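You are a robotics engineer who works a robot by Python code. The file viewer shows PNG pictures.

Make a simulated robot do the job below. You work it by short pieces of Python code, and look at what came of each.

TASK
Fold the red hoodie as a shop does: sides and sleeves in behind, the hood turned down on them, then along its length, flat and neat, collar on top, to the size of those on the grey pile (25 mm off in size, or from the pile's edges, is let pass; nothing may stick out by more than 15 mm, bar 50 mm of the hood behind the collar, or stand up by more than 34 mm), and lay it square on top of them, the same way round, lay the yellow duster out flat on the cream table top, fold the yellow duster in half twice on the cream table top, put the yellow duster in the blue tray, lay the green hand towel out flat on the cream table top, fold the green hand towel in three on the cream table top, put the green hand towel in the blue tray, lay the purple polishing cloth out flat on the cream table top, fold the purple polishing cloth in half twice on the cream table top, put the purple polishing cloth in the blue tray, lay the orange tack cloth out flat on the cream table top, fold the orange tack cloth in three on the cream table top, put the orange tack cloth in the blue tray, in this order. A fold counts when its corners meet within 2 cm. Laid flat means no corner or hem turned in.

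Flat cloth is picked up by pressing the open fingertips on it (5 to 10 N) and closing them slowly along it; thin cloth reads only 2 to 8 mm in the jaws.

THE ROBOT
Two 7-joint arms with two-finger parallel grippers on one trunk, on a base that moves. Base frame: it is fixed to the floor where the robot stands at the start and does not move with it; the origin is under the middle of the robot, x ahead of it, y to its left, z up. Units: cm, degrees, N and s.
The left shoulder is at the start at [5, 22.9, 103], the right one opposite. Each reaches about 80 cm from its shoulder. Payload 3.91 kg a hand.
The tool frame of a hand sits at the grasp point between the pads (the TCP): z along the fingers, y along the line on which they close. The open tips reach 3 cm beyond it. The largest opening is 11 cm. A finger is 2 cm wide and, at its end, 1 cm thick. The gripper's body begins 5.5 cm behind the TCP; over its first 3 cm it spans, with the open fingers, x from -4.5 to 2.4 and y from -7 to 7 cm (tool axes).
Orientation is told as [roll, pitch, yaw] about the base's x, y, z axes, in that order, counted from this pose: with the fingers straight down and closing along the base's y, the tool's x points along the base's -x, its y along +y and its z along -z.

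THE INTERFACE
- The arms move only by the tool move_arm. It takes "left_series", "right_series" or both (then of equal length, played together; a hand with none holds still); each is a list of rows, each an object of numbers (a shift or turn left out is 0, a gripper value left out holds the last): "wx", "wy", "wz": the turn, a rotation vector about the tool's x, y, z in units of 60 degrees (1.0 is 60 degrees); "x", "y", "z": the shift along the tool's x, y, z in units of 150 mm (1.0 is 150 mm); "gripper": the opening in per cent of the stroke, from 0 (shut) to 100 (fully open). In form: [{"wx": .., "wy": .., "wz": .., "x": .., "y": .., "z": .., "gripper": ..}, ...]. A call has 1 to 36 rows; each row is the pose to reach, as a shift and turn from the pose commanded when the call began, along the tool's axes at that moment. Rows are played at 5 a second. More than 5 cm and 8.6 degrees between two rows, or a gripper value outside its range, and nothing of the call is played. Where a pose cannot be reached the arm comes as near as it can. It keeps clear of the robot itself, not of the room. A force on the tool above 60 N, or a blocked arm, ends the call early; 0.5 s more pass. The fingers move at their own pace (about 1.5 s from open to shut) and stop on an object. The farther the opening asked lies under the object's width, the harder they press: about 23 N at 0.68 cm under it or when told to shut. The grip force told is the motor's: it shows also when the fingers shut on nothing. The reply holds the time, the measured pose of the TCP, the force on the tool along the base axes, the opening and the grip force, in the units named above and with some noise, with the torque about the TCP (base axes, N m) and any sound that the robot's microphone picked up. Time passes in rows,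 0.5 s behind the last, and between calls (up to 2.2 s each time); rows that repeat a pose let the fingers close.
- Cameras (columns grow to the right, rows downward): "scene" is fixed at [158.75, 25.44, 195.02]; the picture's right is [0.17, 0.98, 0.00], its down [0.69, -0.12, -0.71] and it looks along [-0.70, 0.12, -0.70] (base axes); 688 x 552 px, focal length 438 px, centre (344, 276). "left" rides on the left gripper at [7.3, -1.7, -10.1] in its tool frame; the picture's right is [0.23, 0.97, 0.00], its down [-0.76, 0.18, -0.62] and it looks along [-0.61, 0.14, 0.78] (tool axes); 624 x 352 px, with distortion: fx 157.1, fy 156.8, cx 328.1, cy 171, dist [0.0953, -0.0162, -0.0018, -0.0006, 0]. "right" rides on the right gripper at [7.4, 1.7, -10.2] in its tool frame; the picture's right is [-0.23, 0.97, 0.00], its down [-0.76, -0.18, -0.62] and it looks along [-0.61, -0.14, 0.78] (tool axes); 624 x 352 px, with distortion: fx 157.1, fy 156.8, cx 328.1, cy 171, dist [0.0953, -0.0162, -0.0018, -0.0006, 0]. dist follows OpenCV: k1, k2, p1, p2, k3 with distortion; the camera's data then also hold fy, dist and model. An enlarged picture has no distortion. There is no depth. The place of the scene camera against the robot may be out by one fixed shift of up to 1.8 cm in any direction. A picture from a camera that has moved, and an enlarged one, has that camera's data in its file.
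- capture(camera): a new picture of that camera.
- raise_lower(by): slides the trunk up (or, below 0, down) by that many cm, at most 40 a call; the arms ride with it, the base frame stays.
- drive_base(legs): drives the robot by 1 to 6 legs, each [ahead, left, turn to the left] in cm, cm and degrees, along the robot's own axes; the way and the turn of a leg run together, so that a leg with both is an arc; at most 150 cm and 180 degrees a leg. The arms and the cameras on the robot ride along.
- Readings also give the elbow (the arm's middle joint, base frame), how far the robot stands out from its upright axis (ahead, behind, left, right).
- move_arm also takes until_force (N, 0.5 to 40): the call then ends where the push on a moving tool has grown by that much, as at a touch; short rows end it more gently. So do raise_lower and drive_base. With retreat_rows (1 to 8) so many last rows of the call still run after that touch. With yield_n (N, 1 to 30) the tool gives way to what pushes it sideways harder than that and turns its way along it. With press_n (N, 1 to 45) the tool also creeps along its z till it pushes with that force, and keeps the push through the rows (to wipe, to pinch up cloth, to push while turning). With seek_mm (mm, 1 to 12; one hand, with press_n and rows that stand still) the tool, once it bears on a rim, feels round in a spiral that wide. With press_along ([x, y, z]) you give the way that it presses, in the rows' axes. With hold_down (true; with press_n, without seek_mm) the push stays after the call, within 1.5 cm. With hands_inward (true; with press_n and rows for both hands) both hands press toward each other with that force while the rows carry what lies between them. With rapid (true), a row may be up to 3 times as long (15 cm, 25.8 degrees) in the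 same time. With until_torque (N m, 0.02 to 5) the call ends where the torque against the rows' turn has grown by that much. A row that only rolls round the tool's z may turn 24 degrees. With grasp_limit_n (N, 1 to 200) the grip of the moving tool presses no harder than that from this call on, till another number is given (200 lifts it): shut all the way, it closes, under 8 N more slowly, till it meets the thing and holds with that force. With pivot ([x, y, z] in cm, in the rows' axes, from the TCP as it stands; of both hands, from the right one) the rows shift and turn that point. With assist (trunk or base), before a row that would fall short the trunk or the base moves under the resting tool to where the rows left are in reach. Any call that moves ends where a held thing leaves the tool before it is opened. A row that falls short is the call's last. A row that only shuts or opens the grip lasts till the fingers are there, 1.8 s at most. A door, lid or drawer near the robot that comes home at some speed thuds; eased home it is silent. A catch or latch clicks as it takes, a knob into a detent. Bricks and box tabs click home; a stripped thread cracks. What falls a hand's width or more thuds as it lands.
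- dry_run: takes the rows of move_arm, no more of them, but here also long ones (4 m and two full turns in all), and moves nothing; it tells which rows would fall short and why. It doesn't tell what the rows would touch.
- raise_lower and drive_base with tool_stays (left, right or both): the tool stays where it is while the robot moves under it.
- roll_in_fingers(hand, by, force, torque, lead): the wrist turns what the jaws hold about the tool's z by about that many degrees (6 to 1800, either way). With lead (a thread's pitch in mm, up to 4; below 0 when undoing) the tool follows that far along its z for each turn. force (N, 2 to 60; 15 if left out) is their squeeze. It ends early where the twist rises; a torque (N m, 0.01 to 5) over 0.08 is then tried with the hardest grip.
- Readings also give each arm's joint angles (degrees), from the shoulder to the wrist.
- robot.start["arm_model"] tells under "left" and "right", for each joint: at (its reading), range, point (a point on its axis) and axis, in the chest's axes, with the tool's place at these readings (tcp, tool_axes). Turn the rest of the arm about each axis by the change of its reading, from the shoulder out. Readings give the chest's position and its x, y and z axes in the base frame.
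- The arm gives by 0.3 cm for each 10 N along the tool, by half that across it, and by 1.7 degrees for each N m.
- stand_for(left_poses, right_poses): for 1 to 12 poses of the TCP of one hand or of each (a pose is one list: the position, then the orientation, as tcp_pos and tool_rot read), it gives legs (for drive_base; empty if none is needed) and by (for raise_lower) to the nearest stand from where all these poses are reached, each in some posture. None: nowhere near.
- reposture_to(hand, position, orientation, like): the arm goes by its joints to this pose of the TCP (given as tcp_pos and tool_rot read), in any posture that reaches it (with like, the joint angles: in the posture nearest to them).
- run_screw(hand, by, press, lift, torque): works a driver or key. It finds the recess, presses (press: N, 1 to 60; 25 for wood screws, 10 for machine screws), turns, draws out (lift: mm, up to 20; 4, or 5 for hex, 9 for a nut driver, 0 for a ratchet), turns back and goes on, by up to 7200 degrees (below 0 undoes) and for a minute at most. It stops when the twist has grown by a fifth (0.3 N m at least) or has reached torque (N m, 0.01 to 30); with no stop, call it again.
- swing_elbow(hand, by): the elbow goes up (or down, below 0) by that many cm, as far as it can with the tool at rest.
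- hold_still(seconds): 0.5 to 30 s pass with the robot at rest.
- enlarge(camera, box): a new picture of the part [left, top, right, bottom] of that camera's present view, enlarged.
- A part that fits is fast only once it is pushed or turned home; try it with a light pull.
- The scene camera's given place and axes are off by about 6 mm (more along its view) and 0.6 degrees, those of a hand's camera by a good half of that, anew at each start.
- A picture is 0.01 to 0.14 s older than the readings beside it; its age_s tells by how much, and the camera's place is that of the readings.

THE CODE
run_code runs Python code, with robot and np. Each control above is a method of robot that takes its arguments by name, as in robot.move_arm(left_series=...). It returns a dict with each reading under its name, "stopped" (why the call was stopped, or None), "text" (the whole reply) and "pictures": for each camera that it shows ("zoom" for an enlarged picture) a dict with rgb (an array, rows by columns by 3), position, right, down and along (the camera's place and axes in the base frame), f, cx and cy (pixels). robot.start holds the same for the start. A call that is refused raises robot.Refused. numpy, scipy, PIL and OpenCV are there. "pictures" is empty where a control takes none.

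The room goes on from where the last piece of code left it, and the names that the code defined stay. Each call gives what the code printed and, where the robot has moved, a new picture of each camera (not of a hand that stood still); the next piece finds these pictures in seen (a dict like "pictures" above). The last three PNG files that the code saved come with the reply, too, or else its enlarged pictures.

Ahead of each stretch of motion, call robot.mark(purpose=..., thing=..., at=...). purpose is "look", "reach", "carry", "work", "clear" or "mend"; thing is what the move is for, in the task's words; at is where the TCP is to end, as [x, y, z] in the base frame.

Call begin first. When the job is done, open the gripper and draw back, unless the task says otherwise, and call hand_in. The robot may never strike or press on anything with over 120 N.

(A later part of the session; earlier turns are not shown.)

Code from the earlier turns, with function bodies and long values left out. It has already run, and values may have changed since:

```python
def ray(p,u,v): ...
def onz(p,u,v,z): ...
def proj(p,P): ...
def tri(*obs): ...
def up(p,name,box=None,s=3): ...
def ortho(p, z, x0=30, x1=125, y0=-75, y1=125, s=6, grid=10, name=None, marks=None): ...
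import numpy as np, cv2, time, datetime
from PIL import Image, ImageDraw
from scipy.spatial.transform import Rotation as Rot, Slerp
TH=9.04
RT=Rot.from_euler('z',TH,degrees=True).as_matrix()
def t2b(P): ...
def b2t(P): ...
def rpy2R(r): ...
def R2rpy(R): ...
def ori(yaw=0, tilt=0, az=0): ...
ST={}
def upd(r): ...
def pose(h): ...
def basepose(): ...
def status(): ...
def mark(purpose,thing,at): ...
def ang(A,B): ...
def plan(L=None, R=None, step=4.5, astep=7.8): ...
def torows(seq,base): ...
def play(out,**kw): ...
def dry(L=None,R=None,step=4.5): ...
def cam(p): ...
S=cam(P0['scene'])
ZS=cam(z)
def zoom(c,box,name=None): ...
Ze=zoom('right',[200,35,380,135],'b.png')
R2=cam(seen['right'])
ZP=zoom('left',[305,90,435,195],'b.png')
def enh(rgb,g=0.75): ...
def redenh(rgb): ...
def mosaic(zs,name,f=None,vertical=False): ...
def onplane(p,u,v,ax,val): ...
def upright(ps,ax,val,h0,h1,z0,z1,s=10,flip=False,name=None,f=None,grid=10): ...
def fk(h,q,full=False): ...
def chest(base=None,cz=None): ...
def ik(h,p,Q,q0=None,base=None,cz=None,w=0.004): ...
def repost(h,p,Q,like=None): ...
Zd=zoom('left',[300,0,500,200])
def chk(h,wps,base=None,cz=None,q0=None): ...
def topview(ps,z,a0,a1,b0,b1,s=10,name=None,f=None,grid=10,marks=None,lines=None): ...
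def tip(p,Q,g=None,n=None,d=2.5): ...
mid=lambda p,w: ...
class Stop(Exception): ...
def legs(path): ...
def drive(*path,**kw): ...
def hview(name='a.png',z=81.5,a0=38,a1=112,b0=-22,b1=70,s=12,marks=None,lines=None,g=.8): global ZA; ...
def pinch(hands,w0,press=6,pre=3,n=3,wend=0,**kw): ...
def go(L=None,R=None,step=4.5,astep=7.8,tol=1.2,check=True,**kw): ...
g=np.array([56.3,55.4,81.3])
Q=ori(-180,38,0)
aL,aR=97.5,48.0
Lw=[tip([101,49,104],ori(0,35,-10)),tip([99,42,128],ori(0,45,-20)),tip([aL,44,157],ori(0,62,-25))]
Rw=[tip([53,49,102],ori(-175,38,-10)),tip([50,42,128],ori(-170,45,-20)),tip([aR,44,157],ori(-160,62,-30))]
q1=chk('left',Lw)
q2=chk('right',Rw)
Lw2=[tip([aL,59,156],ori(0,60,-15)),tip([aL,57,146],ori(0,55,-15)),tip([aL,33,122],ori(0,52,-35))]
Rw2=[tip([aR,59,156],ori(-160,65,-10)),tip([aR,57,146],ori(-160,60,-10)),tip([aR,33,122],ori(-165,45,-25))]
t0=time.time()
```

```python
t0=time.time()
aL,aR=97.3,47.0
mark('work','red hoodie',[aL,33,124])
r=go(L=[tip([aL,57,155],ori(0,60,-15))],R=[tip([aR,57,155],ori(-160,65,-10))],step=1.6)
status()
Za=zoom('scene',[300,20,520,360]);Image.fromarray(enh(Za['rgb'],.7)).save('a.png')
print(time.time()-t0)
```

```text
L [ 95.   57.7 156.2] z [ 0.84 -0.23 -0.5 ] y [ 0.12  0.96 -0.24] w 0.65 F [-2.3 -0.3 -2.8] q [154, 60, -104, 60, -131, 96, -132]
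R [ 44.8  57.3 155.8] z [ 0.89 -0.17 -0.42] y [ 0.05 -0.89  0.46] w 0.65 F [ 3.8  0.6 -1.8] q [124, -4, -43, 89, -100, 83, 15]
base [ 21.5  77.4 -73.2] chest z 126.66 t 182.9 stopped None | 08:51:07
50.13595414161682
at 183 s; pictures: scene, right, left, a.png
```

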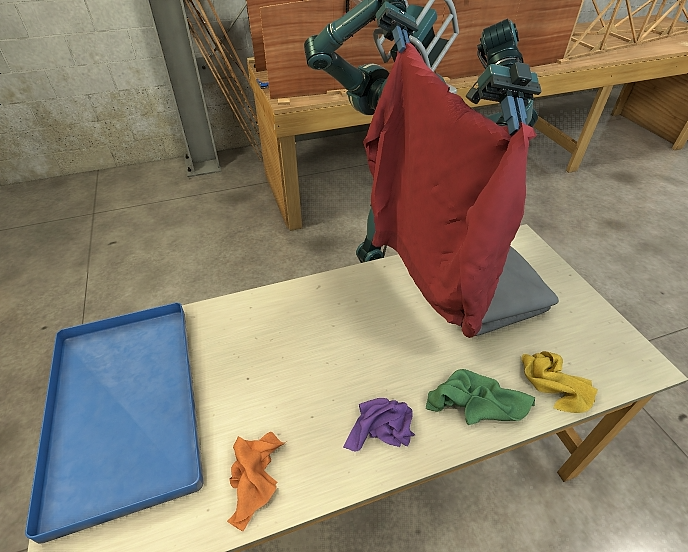

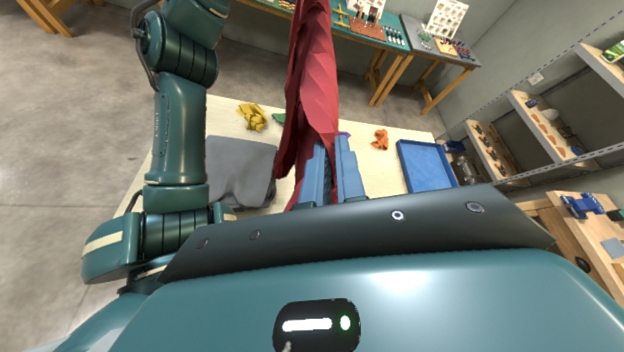

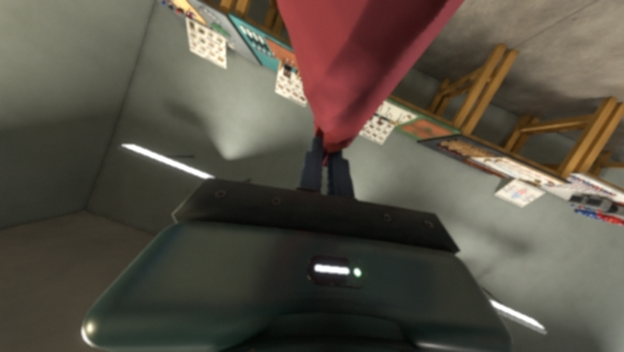

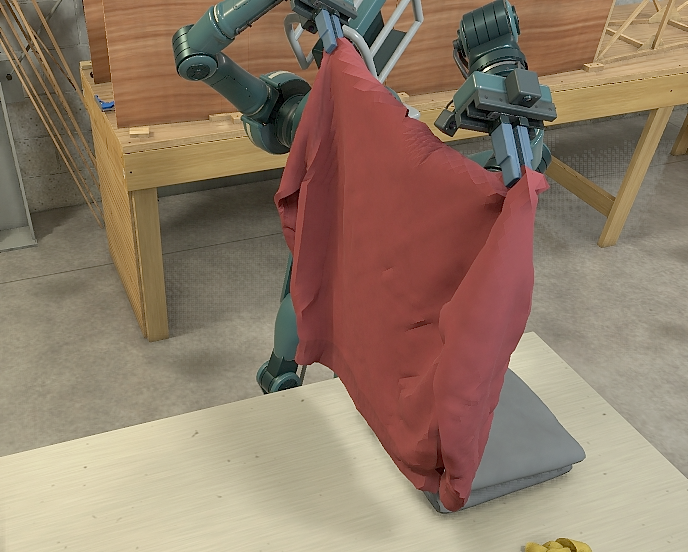

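```python
t0=time.time()
Lw=[tip([aL,56.5,149],ori(0,57,-15),None,3),tip([aL,52,142],ori(0,55,-18),None,3),tip([aL,27,117],ori(0,52,-38))]
Rw=[tip([aR,56.5,149],ori(-160,62,-10),None,3),tip([aR,52,142],ori(-160,58,-12),None,3),tip([aR,27,117],ori(-165,42,-28))]
r=go(L=Lw,R=Rw,step=3.2); status(); print(time.time()-t0)
```

```text
L [ 95.9  28.6 118.5] z [ 0.63 -0.48 -0.61] y [ 0.19  0.86 -0.48] w 0.63 F [-3.1 -0.1 -1.6] q [103, 49, -110, 47, -113, 47, -95]
R [ 45.5  28.  119.2] z [ 0.6  -0.31 -0.74] y [ 0.11 -0.88  0.45] w 0.65 F [ 3.8  0.7 -1.4] q [86, 12, -73, 88, -114, 68, -13]
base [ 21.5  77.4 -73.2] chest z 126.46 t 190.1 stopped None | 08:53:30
119.99142479896545
at 190 s; pictures: scene, right, left
```

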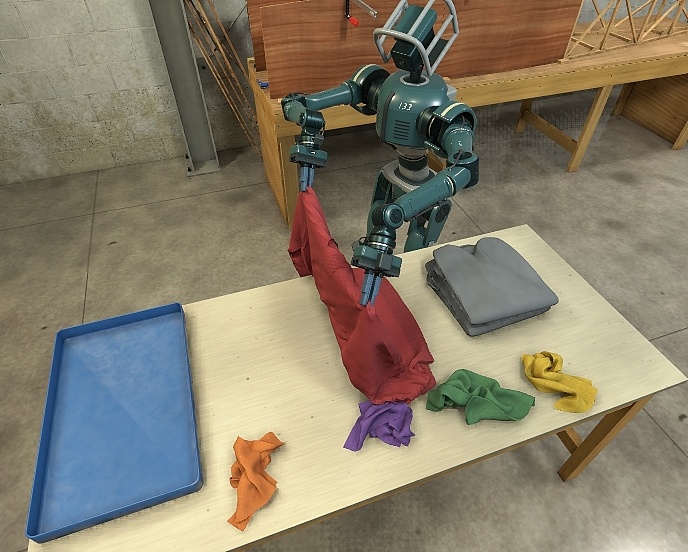

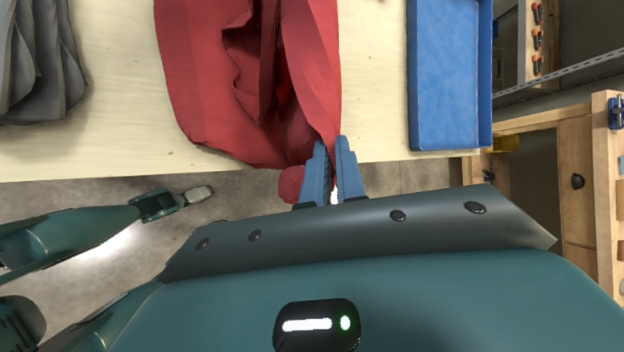

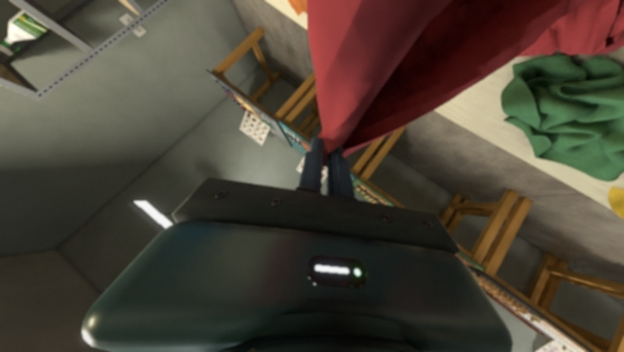

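```python
t0=time.time()
R8=cam(seen['right']); print([onz(R8,*p,81).round(1) for p in[(153,5),(163,75),(185,140),(260,165),(410,150),(410,10)]])
B=np.array([21.3,42,-73.])
Lw=[tip([aL,8,99],ori(0,42,-30)),tip([aL,-5,87],ori(0,38,-25)),tip([aL,-10,83],ori(0,36,-25))]
Rw=[tip([aR,8,99],ori(-170,35,-20)),tip([aR,-5,87],ori(-175,32,-20)),tip([aR,-10,83],ori(-175,32,-20))]
chk('left',[pose('left')]+Lw,B);chk('right',[pose('right')]+Rw,B)
```

```text
[array([84. , 52.7, 81. ]), array([69.2, 53. , 81. ]), array([54.4, 50.9, 81. ]), array([47.3, 35.3, 81. ]), array([ 49.3, -20.7,  81. ]), array([100.8, -22.4,  81. ])]
l [ 96.  29. 119.] [ 104  115  -91  106 -117   56 -112] err 0.0 elbow [ 69.  63. 124.]
l [ 96.   9. 101.] [  82   73 -101   76 -129   47  -82] err 0.0 elbow [ 76.  42. 125.]
l [96. -4. 89.] [  66   28  -87    8 -112   35 -112] err 2.1 elbow [ 65.  23. 115.]
l [96. -9. 85.] [  65   25  -88    8 -113   33 -108] err 7.1 elbow [ 63.  22. 114.]
r [ 45.  28. 119.] [  94  -20  -77  120 -124  100   46] err 0.0 elbow [ 21.   7. 129.]
r [ 46.   8. 101.] [  75    8  -94  105 -133   64   22] err 0.0 elbow [  7.   1. 118.]
r [46. -5. 89.] [  66    7  -96   71 -122   44   -3] err 0.0 elbow [  8.   3. 114.]
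r [ 46. -10.  85.] [  62    1  -93   51 -112   39  -23] err 0.0 elbow [ 10.   5. 112.]
at 190 s; pictures: none, as the robot has not moved
```

```python
t0=time.time()
Lw1=[tip([aL,9,100],ori(0,50,-36))];Rw1=[tip([aR,9,100],ori(-170,35,-20))]
Ba=np.array([21.3,50,-73.]);Bb=np.array([21.3,29,-73.])
chk('left',Lw1,Ba);chk('right',Rw1,Ba);chk('left',Lw1+Lw[1:],Bb);chk('right',Rw1+Rw[1:],Bb)
mark('work','red hoodie',[aL,-10,85])
drive(Ba,tool_stays='both'); status()
go(L=Lw1,R=Rw1,step=3.5)
drive(Bb,tool_stays='both'); status()
go(L=Lw[1:],R=Rw[1:],step=3.5); status(); print(time.time()-t0)
```

```text
l [ 96.  10. 102.] [  88   64 -113   68 -134   37  -69] err 0.0 elbow [ 75.  45. 125.]
r [ 46.   9. 102.] [  69   11  -83   97 -129   65    4] err 0.0 elbow [  6.  10. 116.]
l [ 96.  10. 102.] [  99  102 -120   98 -144   35  -77] err 0.0 elbow [ 73.  44. 125.]
l [96. -4. 89.] [  77   59 -118   58 -122   33  -75] err 0.0 elbow [ 74.  22. 121.]
l [96. -9. 85.] [  65   42 -107   28 -103   31  -98] err 0.0 elbow [ 70.  16. 116.]
r [ 46.   9. 102.] [  63   -6  -93  116 -147   87   34] err 0.0 elbow [ 14.  -7. 112.]
r [46. -5. 89.] [  58    6  -95   92 -144   59   19] err 0.0 elbow [  7.  -8. 110.]
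r [ 46. -10.  85.] [  57    6  -96   80 -140   49   10] err 0.0 elbow [  7.  -8. 109.]
L [ 96.   28.  118.6] z [ 0.62 -0.48 -0.62] y [ 0.19  0.86 -0.48] w 0.63 F [-2.4  0.5 -1.4] q [117, 102, -105, 100, -124, 60, -104]
R [ 45.5  27.4 118.9] z [ 0.6  -0.31 -0.74] y [ 0.11 -0.88  0.46] w 0.65 F [ 4.2  0.1 -1.6] q [91, -7, -77, 119, -125, 92, 34]
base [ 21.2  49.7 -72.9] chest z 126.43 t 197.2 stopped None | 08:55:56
L [ 95.8  10.4 101.7] z [ 0.62 -0.45 -0.65] y [ 0.17  0.88 -0.45] w 0.63 F [-2.9 -0.5 -0.7] q [94, 102, -116, 98, -143, 35, -77]
R [ 45.8   9.9 102.2] z [ 0.54 -0.19 -0.82] y [ 0.09 -0.95  0.29] w 0.59 F [ 2.4 -0.2 -1.4] q [68, -6, -95, 116, -143, 84, 38]
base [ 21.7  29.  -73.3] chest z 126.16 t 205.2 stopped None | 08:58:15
L [95.8 -9.3 85.1] z [ 0.53 -0.25 -0.81] y [ 0.07  0.97 -0.25] w 0.64 F [-2.7  1.4 -0.5] q [67, 40, -115, 26, -94, 30, -100]
R [45.7 -9.5 85.2] z [ 0.5  -0.18 -0.85] y [ 0.03 -0.97  0.22] w 0.43 F [ 2.4  0.3 -0.3] q [60, 6, -100, 80, -138, 46, 13]
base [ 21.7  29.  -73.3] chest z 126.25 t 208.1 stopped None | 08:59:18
302.5677533149719
at 208 s; pictures: scene, right, left
```

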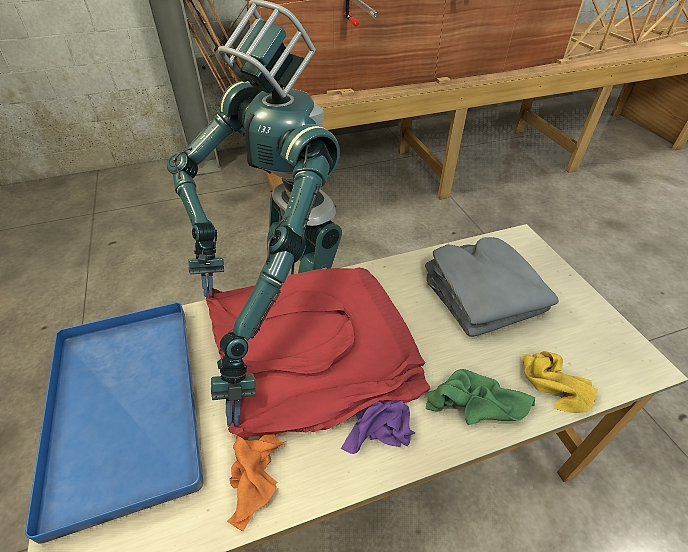

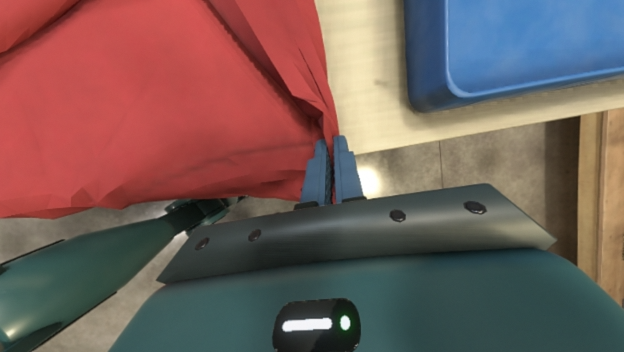

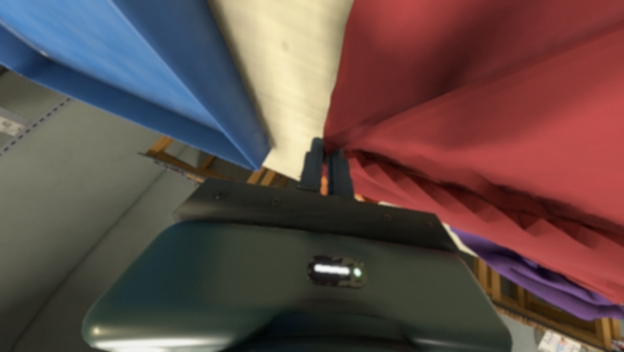

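```python
hview(z=81.5,b1=68,s=12)
Za=zoom('scene',[300,330,450,450]);Image.fromarray(enh(Za['rgb'],.8)).save('b.png')
```

```text
at 210 s; pictures: a.png, b.png
```

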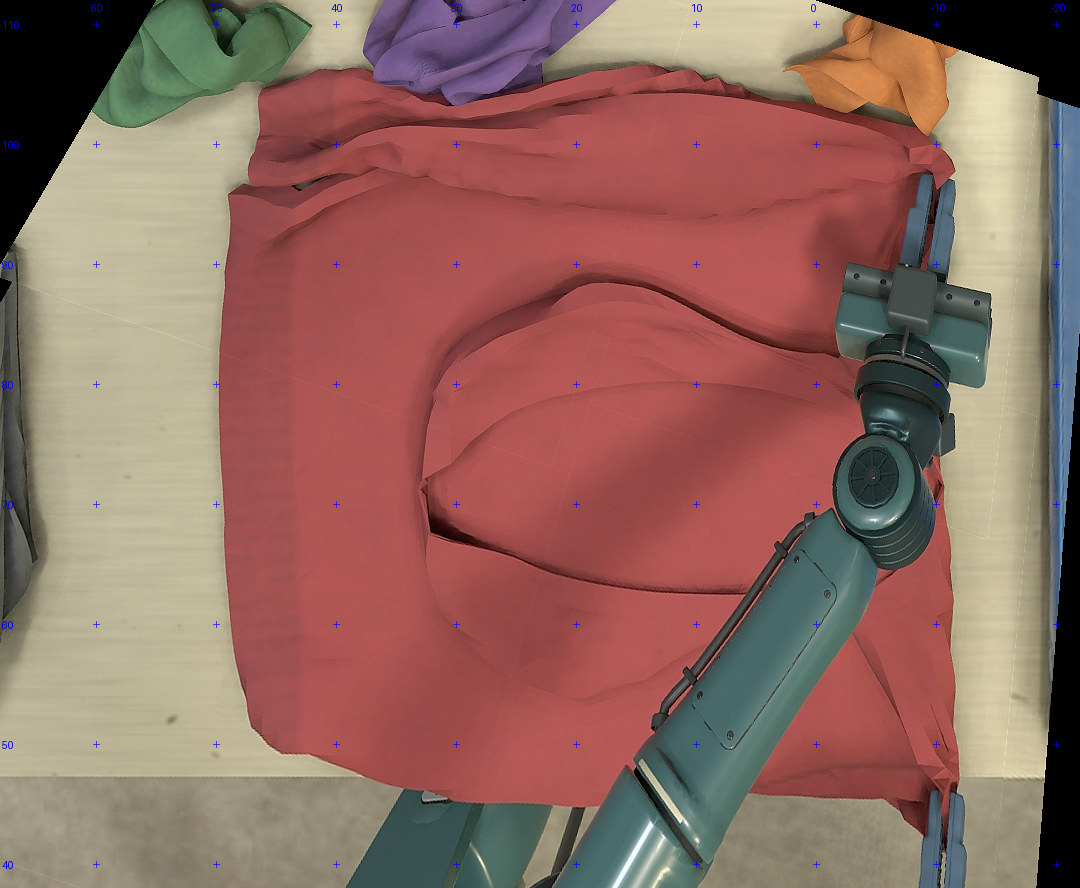

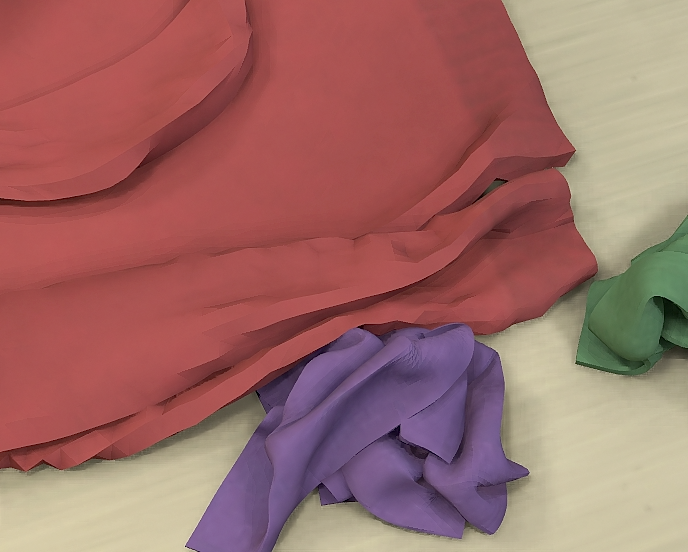

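```python
pr,Qr=pose('right')
Qr2=ori(-180,36,0); Rhold=tip([47.2,-10,83],Qr2)
for b in([21.5,15,-70],[21.5,8,-68],[21.5,5,-62],[20,10,-35],[20,17,0]):
    chk('right',[Rhold],np.array(b,float))
q=chk('left',[tip([85,10,96],ori(10,15,0)),tip([72.5,31.3,88],ori(20,0,0)),tip([72.5,31.3,82],ori(0,0,0)),tip([72.5,20,105],ori(0,0,0)),tip([72.5,5,117],ori(0,10,-90))])
for b in([21.5,8,-68],[21.5,5,-62]):
    chk('left',[tip([72.5,5,117],ori(0,10,-90)),tip([72.5,-20,119],ori(0,15,-90)),tip([72.5,-40,106],ori(0,25,-80)),tip([72.5,-51,88],ori(0,35,-70))],np.array(b,float),q0=q)
```

```text
r [ 46. -10.  85.] [  48   10  -97   97 -150   50   30] err 0.0 elbow [  7. -20. 105.]
r [ 46. -10.  85.] [  43    6 -100  102 -161   58   40] err 0.0 elbow [  9. -25. 103.]
r [ 46. -10.  85.] [  72   -8 -130  105 -161   53   88] err 0.4 elbow [ 22. -33. 116.]
r [ 46. -10.  85.] [  85    7 -139  117 -161   59  112] err 2.9 elbow [ 35. -31. 122.]
r [ 46. -10.  85.] [ -39  -20   21  133 -161   59  -35] err 0.4 elbow [  8.   4. 102.]
l [84. 10. 98.] [  82   91  -99  103 -110   72  -79] err 0.0 elbow [ 75.  38. 126.]
l [72. 31. 90.] [  74  123 -121  125 -110   50  -80] err 0.0 elbow [ 67.  53. 129.]
l [72. 31. 84.] [  73  112 -131  117 -117   37  -90] err 0.0 elbow [ 71.  49. 128.]
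l [ 72.  20. 108.] [ 87 115 -87 130 -89  89 -91] err 0.0 elbow [ 70.  50. 127.]
l [ 72.   5. 119.] [ 99  87 -76 113 -82 101 -80] err 0.0 elbow [ 76.  37. 127.]
l [ 72.   5. 119.] [106 118 -73 128 -74 109 -99] err 0.0 elbow [ 66.  34. 123.]
l [ 72. -19. 121.] [101  74 -78 104 -84  96 -80] err 0.0 elbow [ 76.  13. 129.]
l [ 72. -39. 108.] [  86   47  -85   77 -101   68  -81] err 0.0 elbow [ 73.  -1. 125.]
l [ 72. -50.  90.] [  69   16  -88   29 -106   37  -93] err 0.0 elbow [ 62. -12. 116.]
l [ 72.   5. 119.] [ 105  114  -74  127  -74  107 -101] err 0.0 elbow [ 65.  34. 124.]
l [ 72. -19. 121.] [101  69 -79 104 -83  95 -81] err 0.0 elbow [ 75.  14. 129.]
l [ 72. -39. 108.] [  86   42  -86   78 -101   68  -81] err 0.0 elbow [ 73.  -1. 125.]
l [ 72. -50.  90.] [  70   13  -90   31 -108   37  -92] err 0.0 elbow [ 62. -12. 116.]
at 210 s; pictures: none, as the robot has not moved
```

```python
t0=time.time()
pl,Ql=pose('left')
mark('reach','red hoodie hood',[72,31.3,85])
Lw=[tip([aL,-10,82],Ql,None,1),(None,None,5,3),tip([94,-7,90],ori(0,28,-20),5.5),tip([82,15,93],ori(0,10,0),5.5),tip([72,31.2,87],ori(0,3,-90),5.5,d=3),tip([72,31.2,81.8],ori(0,3,-90),5.5,3,d=3),(None,None,0,1),tip([72.3,24,96],ori(0,3,-90),None,5)]
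go(L=Lw); status(); print(time.time()-t0)
```

```text
L [72.3 24.  98.4] z [ 0.01 -0.05 -1.  ] y [ 0.    1.   -0.05] w 0.28 F [ 0.2 -0.1 -0.3] q [92, 122, -111, 130, -104, 73, -97]
R [45.7 -9.6 85.2] z [ 0.5  -0.18 -0.85] y [ 0.03 -0.97  0.22] w 0.44 F [ 1.3  1.3 -0.3] q [61, 6, -101, 80, -138, 46, 14]
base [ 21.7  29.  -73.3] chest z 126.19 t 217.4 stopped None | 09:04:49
149.79409313201904
at 218 s; pictures: scene, left
```

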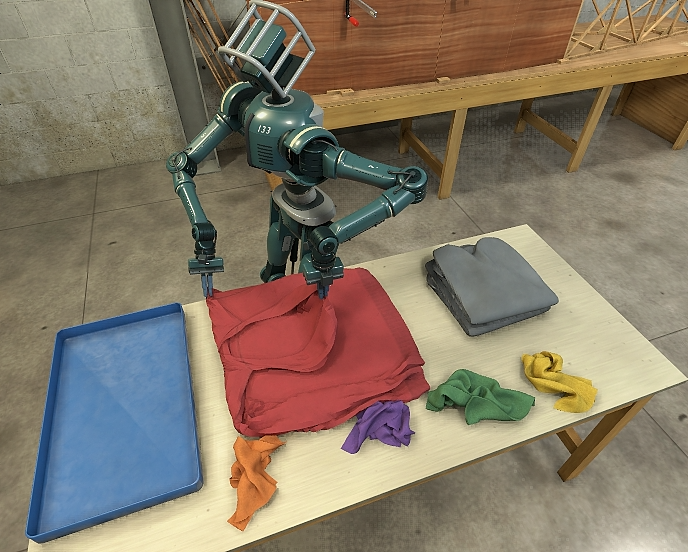

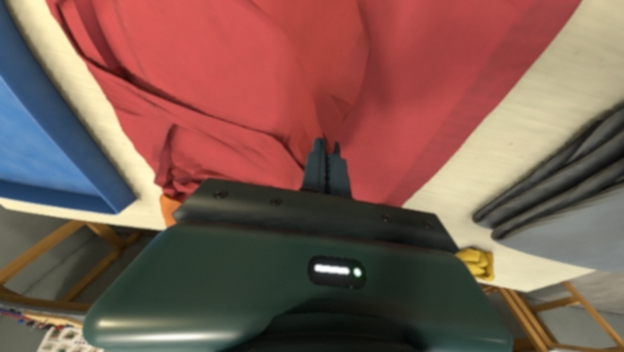

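```python
t0=time.time()
mark('work','red hoodie hood',[72.5,-50,90])
go(L=[tip([71,4,115],ori(-3,10,-90))],R=[Rhold])
drive([21.5,9,-70],tool_stays='right'); status()
go(L=[tip([72.3,-28,114],ori(0,18,-85)),tip([72.3,-42,104],ori(0,27,-80)),tip([72.3,-50,89],ori(0,36,-70))]); status(); print(time.time()-t0)
```

```text
L [ 72.3 -12.5 117.4] z [ 0.01 -0.18 -0.98] y [-0.01  0.98 -0.18] w 0.28 F [ 0.3 -0.7 -0.4] q [103, 86, -84, 115, -84, 97, -80]
R [46.1 -9.9 85.1] z [ 0.58 -0.   -0.81] y [-0. -1.  0.] w 0.44 F [ 0.9 -0.1  1.2] q [44, 5, -99, 100, -158, 57, 37]
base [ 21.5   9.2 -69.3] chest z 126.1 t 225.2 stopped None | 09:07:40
L [ 71.9 -48.6  91. ] z [ 0.2  -0.55 -0.81] y [ 0.06  0.83 -0.55] w 0.28 F [-0.7  1.5 -1.2] q [71, 22, -92, 37, -109, 37, -85]
R [46.1 -9.9 85.1] z [ 0.58 -0.   -0.81] y [ 0. -1.  0.] w 0.44 F [ 0.1 -0.1 -0.5] q [44, 5, -99, 100, -158, 57, 37]
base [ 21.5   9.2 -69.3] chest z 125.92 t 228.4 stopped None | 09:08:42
216.34952926635742
at 229 s; pictures: scene, right, left
```

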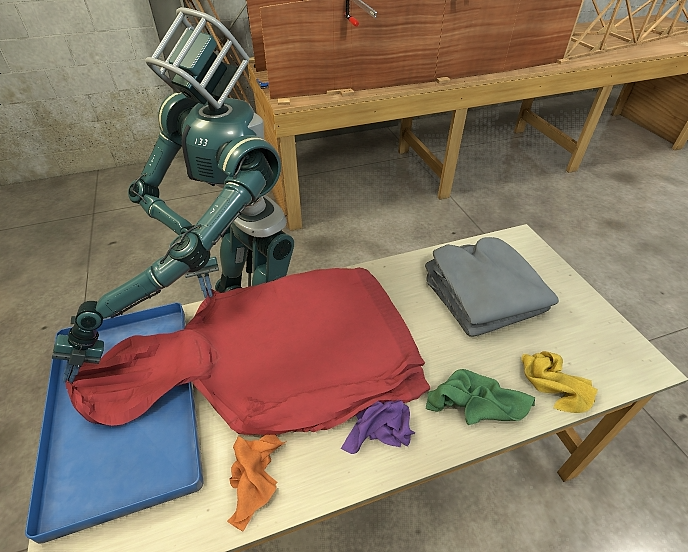

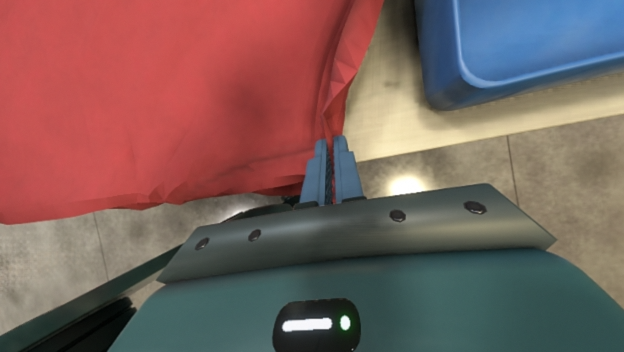

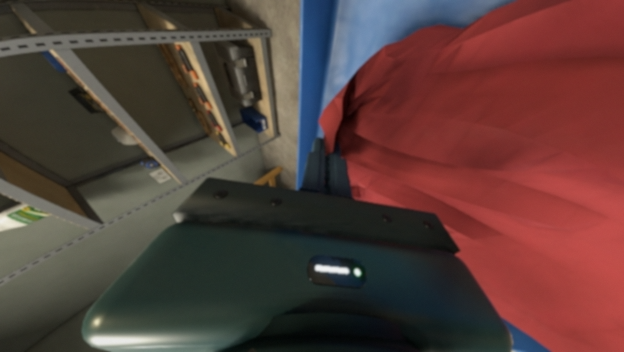

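```python
def track(h,P,path,cz,q=None,n=5):
    q=ST[h+'_joint angles'] if q is None else q; c=basepose()
    for b in path:
        b=np.array(b,float);em=0
        for s in np.linspace(0,1,n+1)[1:]:
            q,e,pts=ik(h,P[0],P[1],q,c+(b-c)*s,cz);em=max(em,e)
        print(h[0],b,q.round().astype(int),round(em,1),pts[3].round());c=b
    return q
for tl,cz in((15,126),(10,114),(0,114)):
    print(tl,cz); P=tip([47.2,-10,83],ori(-180,tl,0))
    q=track('right',P,[[20.5,15,-62],[18,16,-35],[18,15,0]],cz)
    chk('right',[tip([55,-10,91],ori(-180,0,0)),tip([65,-10,84],ori(-180,-25,0))],np.array([18,15,0.]),cz,q)
    chk('left',[tip([49.5,40.5,81],ori(90,0,0)),tip([64,40.5,83],ori(90,-25,0))],np.array([18,15,0.]),cz,[80,60,-100,110,-90,70,-40])
```

```text
15 126
r [ 20.5  15.  -62. ] [  52    4  -92   90 -135   73   27] 0.0 [ 14. -22. 107.]
r [ 18.  16. -35.] [  49   30  -85  107 -139   74   44] 0.0 [ 19. -29. 108.]
r [18. 15.  0.] [  33   68  -82  131 -153   67   75] 0.0 [ 31. -36. 115.]
r [ 55. -10.  94.] [  51   60  -71  119 -114   86   56] err 0.0 elbow [ 37. -34. 116.]
r [ 66. -10.  86.] [  58   29  -72   56 -104   99   26] err 0.0 elbow [ 47. -21. 112.]
l [50. 40. 84.] [  64   60 -109  117 -124   61  -22] err 0.0 elbow [ 38.  64. 118.]
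l [65. 40. 85.] [ 66  31 -92  58 -88  89 -63] err 0.0 elbow [ 48.  52. 115.]
10 114
r [ 20.5  15.  -62. ] [  61    1  -81   98 -123   93   30] 0.0 [ 17. -23.  99.]
r [ 18.  16. -35.] [  57   28  -73  115 -124   95   45] 0.0 [ 22. -30.  99.]
r [18. 15.  0.] [  45   72  -68  141 -123   83   68] 1.4 [ 32. -37. 107.]
r [ 55. -10.  94.] [ 61  61 -60 125 -99 101  59] err 0.0 elbow [ 38. -34. 107.]
r [ 66. -10.  86.] [ 66  35 -68  71 -97 112  35] err 0.0 elbow [ 48. -24. 104.]
l [50. 40. 84.] [  79   68 -104  131 -110   75  -24] err 0.0 elbow [ 36.  66. 111.]
l [65. 40. 85.] [ 79  39 -94  74 -81  98 -55] err 0.0 elbow [ 48.  56. 109.]
0 114
r [ 20.5  15.  -62. ] [  62   -6  -80   89 -119  101   27] 0.0 [ 20. -22. 100.]
r [ 18.  16. -35.] [  57   22  -71  107 -118  103   41] 0.0 [ 24. -28.  99.]
r [18. 15.  0.] [  40   69  -59  137 -113   91   64] 0.0 [ 32. -36. 105.]
r [ 55. -10.  94.] [  56   59  -53  125 -100  105   58] err 0.0 elbow [ 38. -34. 105.]
r [ 66. -10.  86.] [ 65  35 -67  71 -98 112  35] err 0.0 elbow [ 48. -24. 104.]
l [50. 40. 84.] [  79   68 -104  131 -110   75  -24] err 0.0 elbow [ 36.  66. 111.]
l [65. 40. 85.] [ 79  39 -94  74 -81  98 -55] err 0.0 elbow [ 48.  56. 109.]
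at 229 s; pictures: none, as the robot has not moved
```

```python
t0=time.time()
mark('reach','red hoodie side',[50,41,95])
Lw=[(None,None,5,3),([72,-40,101],ori(5,22,-75),5),([71,-12,103],ori(15,0,0),5)]
Rw=[(None,None,None,3),(None,None,None),tip([47.2,-10,83],ori(-180,10,0))]
go(L=Lw,R=Rw)
drive([20,15,-60],[19,16,-35],[19,16,0],tool_stays='right'); status(); print(time.time()-t0)
```

```text
L [ 57.4  54.2 103.2] z [ 0. -0. -1.] y [-0.99  0.12 -0.  ] w 4.94 F [-0.3  0.1  0.3] q [85, 82, -92, 114, -94, 84, -63]
R [ 46.5 -10.5  85.2] z [ 0.18 -0.   -0.98] y [-0.01 -1.    0.  ] w 0.45 F [0.9 0.3 0.5] q [36, 69, -84, 129, -145, 66, 71]
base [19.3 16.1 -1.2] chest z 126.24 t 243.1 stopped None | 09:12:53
215.3689408302307
at 243 s; pictures: scene, right, left
```

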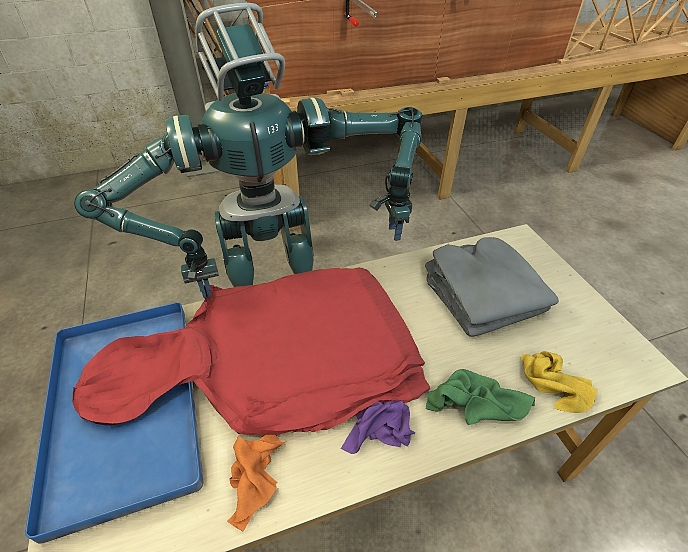

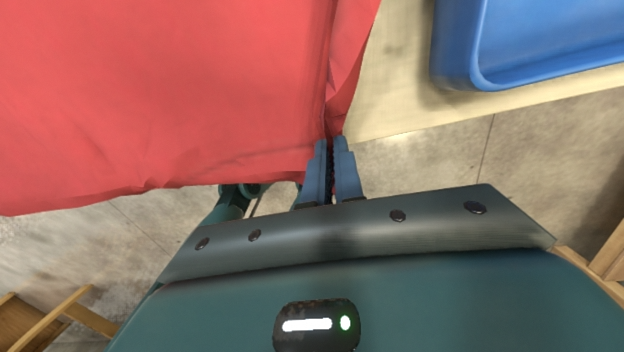

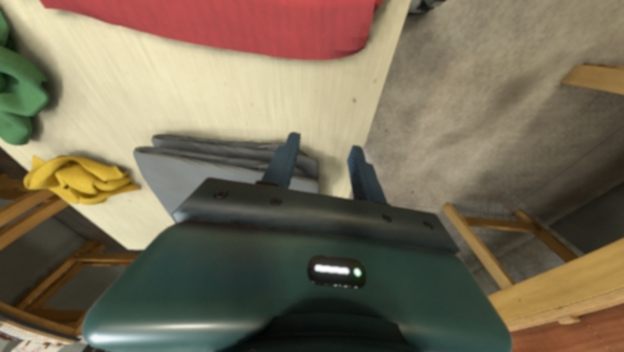

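```python
ZT=80.15
Zk=zoom('scene',[350,235,470,330]); Zl=zoom('left',[240,0,440,150]); Zr=zoom('right',[330,0,624,170]);Zk2=zoom('scene',[150,280,250,360])
a=topview([Zk],ZT,40,76,42,70,s=14,grid=0);b=topview([Zl],ZT,40,76,42,70,s=14,grid=0)
c=topview([Zk2],ZT,40,76,-32,-8,s=14,grid=0);d=topview([Zr],ZT,40,76,-32,-8,s=14,grid=0)
Image.fromarray(np.hstack([a,b,c,d])).save('a.png')
for s_,h_,c_ in [((198,160),(126,230),Ze),((204,100),(85,95),Ze),((490,70),(545,74),Ze),((196,207),(154,311),Ze),((113,208),(51,301),Ze),((198,160),(65,9),R2)]:
    print(onz(Zd,*s_,ZT).round(2),(onz(c_,*h_,ZT)-onz(Zd,*s_,ZT)).round(2))
```

```text
[157.96 -75.    80.15] [-102.95   78.02    0.  ]
[ 202.45 -179.55   80.15] [-154.08  184.33    0.  ]
[  12.88 -153.14   80.15] [ 40.21 181.78   0.  ]
[135.36 -25.85  80.15] [-75.32  27.77   0.  ]
[193.99 -21.91  80.15] [-136.13   17.62    0.  ]
[157.96 -75.    80.15] [-103.15   77.67    0.  ]
at 243 s; pictures: a.png
```

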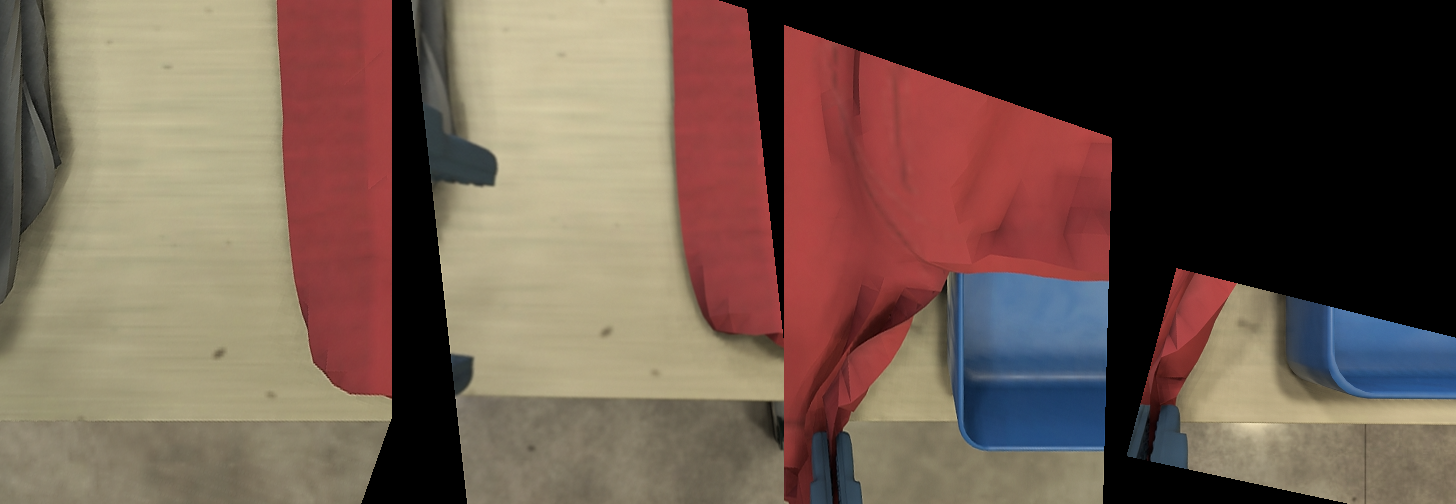

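```python
def fingerpts(h):
    p,Q=pose(h);w=ST[h+'_width']/2
    return [[p+Q@[x,s*(w+y),z] for x,y,z in((.7,0,3),(-.7,0,3),(-.7,1,3),(.7,1,3),(.7,0,3))] for s in(-1,1)]
def overlay(z,polys,g=.8):
    I=Image.fromarray(enh(z['rgb'],g));d=ImageDraw.Draw(I)
    for pl in polys: d.line([tuple(proj(z,p)) for p in pl],fill=(255,255,0))
    return np.array(I)
def szoom(P,hw=20):
    u,v=proj(S,P);return zoom('scene',[u-hw*1.25,v-hw,u+hw*1.25,v+hw])
ims=[overlay(szoom(pose(h)[0],16),fingerpts(h))[::1] for h in('left','right')]
Image.fromarray(np.hstack(ims)).save('a.png')
ims=[overlay(zoom(h,[260,110,400,190]),fingerpts(h)) for h in('left','right')]
Image.fromarray(np.hstack(ims)).save('b.png')
```

```text
at 243 s; pictures: a.png, b.png
```

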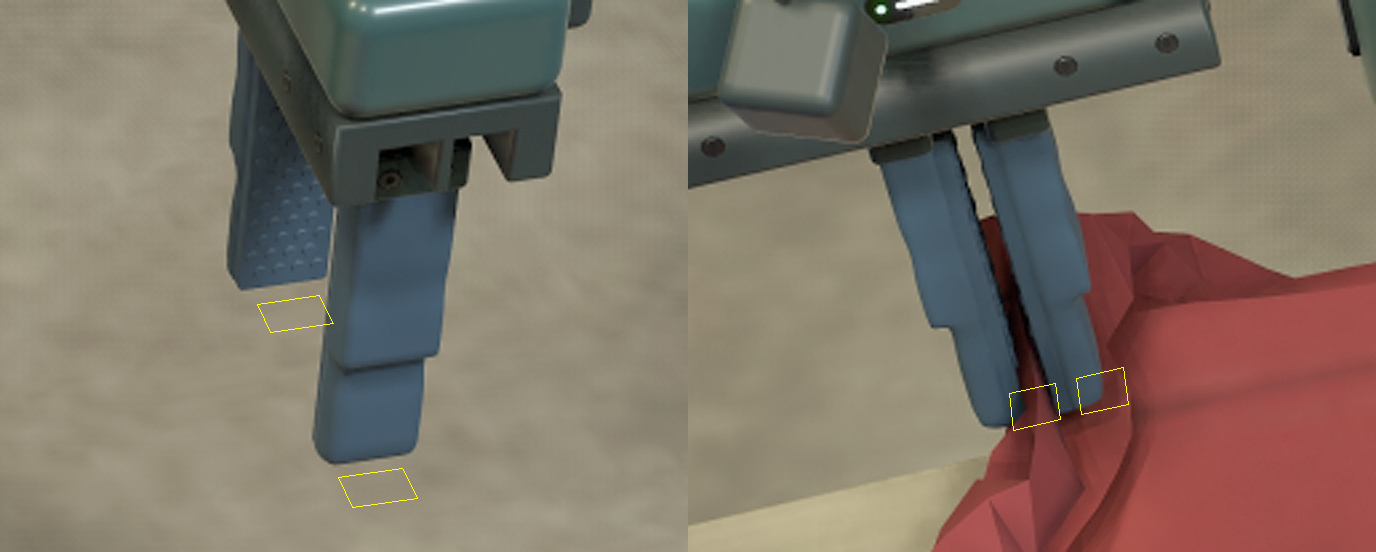

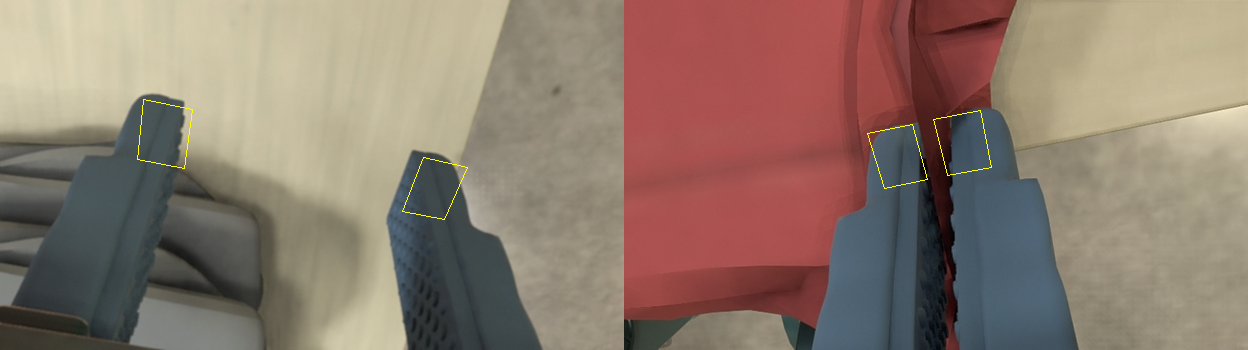

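```python
lib3=r'''
RT0=Rot.from_euler('z',TH,degrees=True).as_matrix()
COR=np.zeros(3)  # da, db, dtheta: reported -> true table frame
def setcor(c):
    global COR,RT,OFF
    COR=np.array(c,float); RT=Rot.from_euler('z',TH-COR[2],degrees=True).as_matrix(); OFF=np.array([COR[0],COR[1],0])
setcor([0,0,0])
def b2t(P): return np.asarray(P,float)@RT+OFF
def t2b(P): return (np.asarray(P,float)-OFF)@RT.T
def basepose():
    x,y,h=ST['robot x, y, heading']; p=b2t([x,y,0]); return np.array([p[0],p[1],h-TH+COR[2]])
def cam(p):
    q=dict(p); sc=abs(p['position'][2]-195.02)<0.02
    M,o=(RT0,0) if sc else (RT,OFF)
    q['position']=np.asarray(p['position'])@M+o
    for k in('right','down','along'): q[k]=np.asarray(p[k])@M
    return q
def force(h): return np.asarray(ST[h+'_ft_force'])@RT
def status():
    for h in('left','right'):
        p,R=pose(h)
        print(h[0].upper(),'tip',(p+2.5*R[:,2]).round(1),'z',R[:,2].round(2),'y',R[:,1].round(2),'w',ST[h+'_width'],'F',force(h).round(1),'q',np.round(ST[h+'_joint angles']).astype(int).tolist())
    print('base',basepose().round(1),'chest',ST['chest position'][2],'t',ST['time_s'],'|',datetime.datetime.utcnow().strftime('%H:%M'))
def ftemplate(z,h,zmin=-3.5):
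    p,Q=pose(h);w=ST[h+'_width']/2;T=np.zeros(z['rgb'].shape[:2],np.uint8)
    for s in(-1,1):
        for z0,z1,t,xw in((1,2.95,0.95,.9),(zmin,1,1.55,.95)):
            pts=[p+Q@[x,s*(w+y),zz] for x in(-xw,xw) for y in(0,t) for zz in(z0,z1)]
            cv2.fillConvexPoly(T,cv2.convexHull(proj(z,pts).round().astype(np.int32)),1)
    return T
def fmask(rgb):
    r,g,b=[cv2.GaussianBlur(rgb[...,i].astype(np.float32),(0,0),1.5) for i in range(3)]
    return (b>g*1.12)&(g>r*1.15)&(b<r*2.35)
def register(show=None,hands=('left','right'),apply=True):
    obs=[];ims=[]
    for h in hands:
        p,Q=pose(h);z=szoom(p,24);T=ftemplate(z,h);M=fmask(z['rgb']).astype(np.float32)
        K=T.astype(np.float32)-0.7*(cv2.dilate(T,np.ones((21,21),np.uint8))-T)
        ys,xs=np.nonzero(K);y0,y1,x0,x1=ys.min(),ys.max()+1,xs.min(),xs.max()+1
        m=110;Mp=np.pad(M,m)[y0:y1+2*m,x0:x1+2*m]
        C=cv2.matchTemplate(Mp,K[y0:y1,x0:x1],cv2.TM_CCORR)/T.sum()
        j,i=np.unravel_index(C.argmax(),C.shape);d=np.array([i-m,j-m],float)
        c=p+Q[:,2]; P=onz(z,*(proj(z,c)+d),c[2]); obs.append((c,P))
        print(h,'score',round(float(C.max()),2),'shift',(P-c)[:2].round(2))
        im=enh(z['rgb'],.8).copy();Ts=np.roll(T,(int(d[1]),int(d[0])),(0,1))
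        cv2.drawContours(im,cv2.findContours(Ts,cv2.RETR_LIST,cv2.CHAIN_APPROX_NONE)[0],-1,(255,255,0),1);ims.append(im[::2,::2] if False else cv2.resize(im,None,fx=.6,fy=.6,interpolation=cv2.INTER_AREA))
    if show: Image.fromarray(np.hstack(ims)).save(show)
    A=np.array([o[0][:2] for o in obs]);B_=np.array([o[1][:2] for o in obs]);th=0
    if len(obs)==2:
        u=A[1]-A[0];v=B_[1]-B_[0];n=np.linalg.norm(u)
        th=np.arctan2(u[0]*v[1]-u[1]*v[0],u@v)*n*n/(n*n+20**2)
    Rm=np.array([[np.cos(th),-np.sin(th)],[np.sin(th),np.cos(th)]]);t=B_.mean(0)-Rm@A.mean(0)
    if apply: setcor([*(Rm@COR[:2]+t),COR[2]+np.degrees(th)])
    print('COR',COR.round(2))
'''
open('lib3.py','w').write(lib3);exec(lib3)
register('b.png'); status()
hview(z=81.3,b0=-30,b1=60,s=12)
```

```text
Traceback (most recent call last):
  File "code78", line 58, in <module>
    register('b.png'); status()
    ~~~~~~~~^^^^^^^^^
cv2.error: OpenCV(4.12.0) /io/opencv/modules/imgproc/src/templmatch.cpp:1168: error: (-215:Assertion failed) (depth == CV_8U || depth == CV_32F) && type == _templ.type() && _img.dims() <= 2 in function 'matchTemplate'
at 243 s; pictures: 171_zoom.png
```

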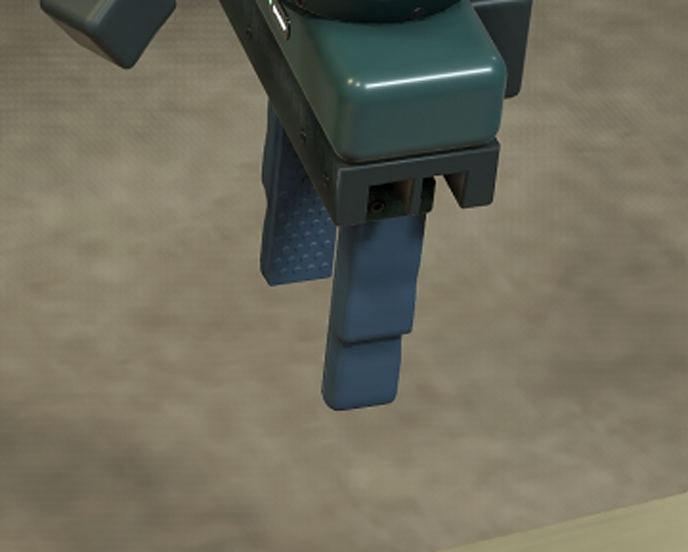

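```python
lib3=lib3.replace("K=T.astype(np.float32)-0.7*(cv2.dilate(T,np.ones((21,21),np.uint8))-T)","K=(T.astype(np.float32)-0.7*(cv2.dilate(T,np.ones((21,21),np.uint8))-T)).astype(np.float32)")
open('lib3.py','w').write(lib3);exec(lib3)
register('b.png'); status()
hview(z=81.3,b0=-30,b1=60,s=12)
```

```text
left score 0.53 shift [-1.44  0.38]
right score 0.75 shift [-0.09 -0.58]
COR [-0.31 -1.16  1.17]
L tip [ 56.   54.2 100.7] z [ 0. -0. -1.] y [-1.   0.1 -0. ] w 4.94 F [-0.3  0.1  0.3] q [85, 82, -92, 114, -94, 84, -63]
R tip [ 46.8 -10.7  82.8] z [ 0.18  0.   -0.98] y [ 0.01 -1.    0.  ] w 0.45 F [0.8 0.3 0.5] q [36, 69, -84, 129, -145, 66, 71]
base [18.7 15.3 -0.1] chest 126.24 t 243.1 | 09:14
at 243 s; pictures: b.png, a.png
```

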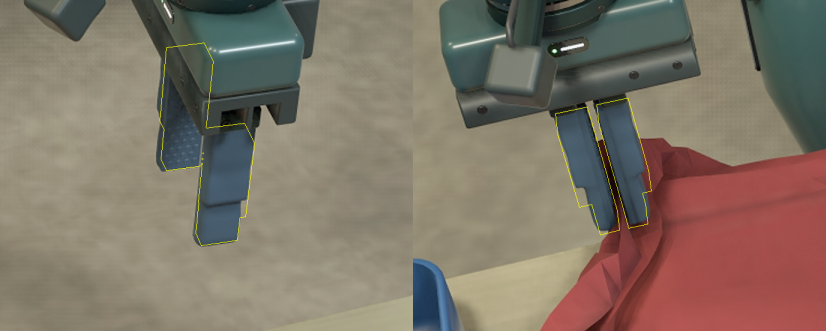

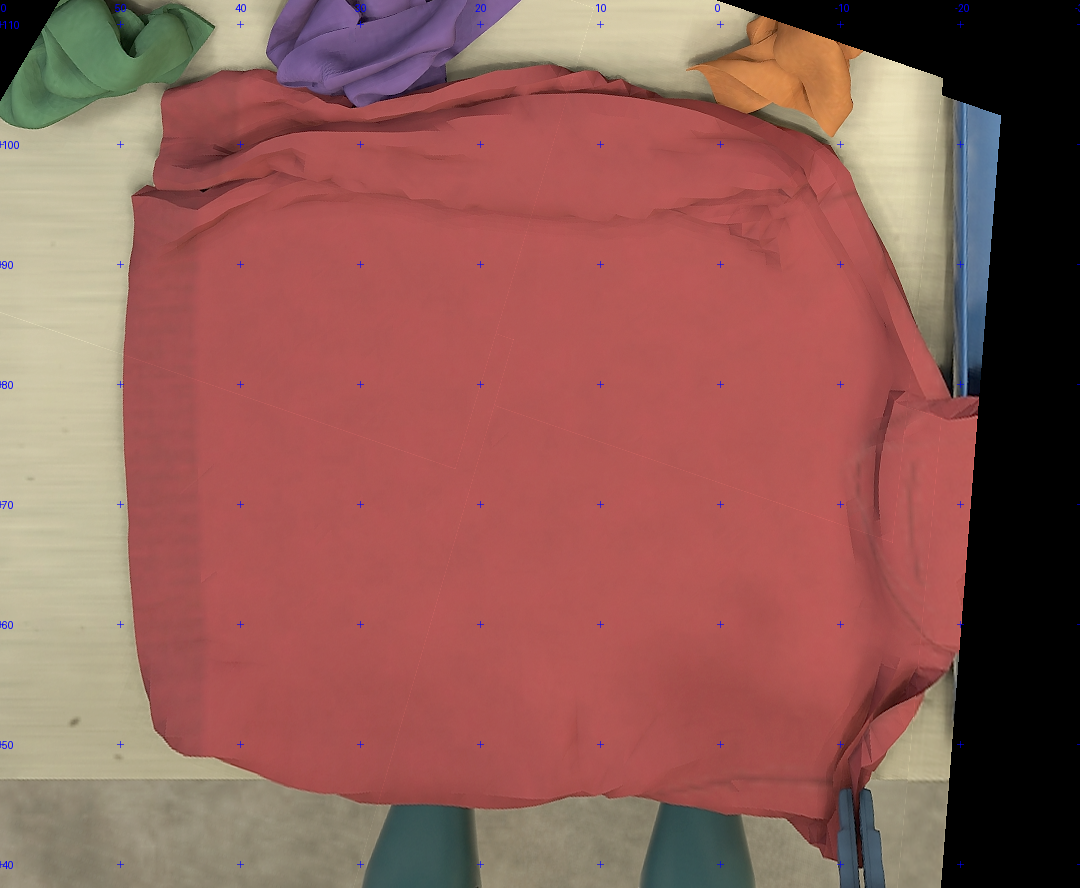

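```python
topview([ZP],87,50,98,58,106,s=12,name='a.png',f=lambda x:enh(x,.7),grid=5)
topview([ZS],86.5,50,98,58,106,s=12,name='b.png',f=lambda x:enh(x,.7),grid=5)
Image.fromarray(np.hstack([np.array(Image.open('a.png')),np.array(Image.open('b.png'))])).save('a.png')
import os;os.remove('b.png')
```

```text
at 243 s; pictures: a.png
```

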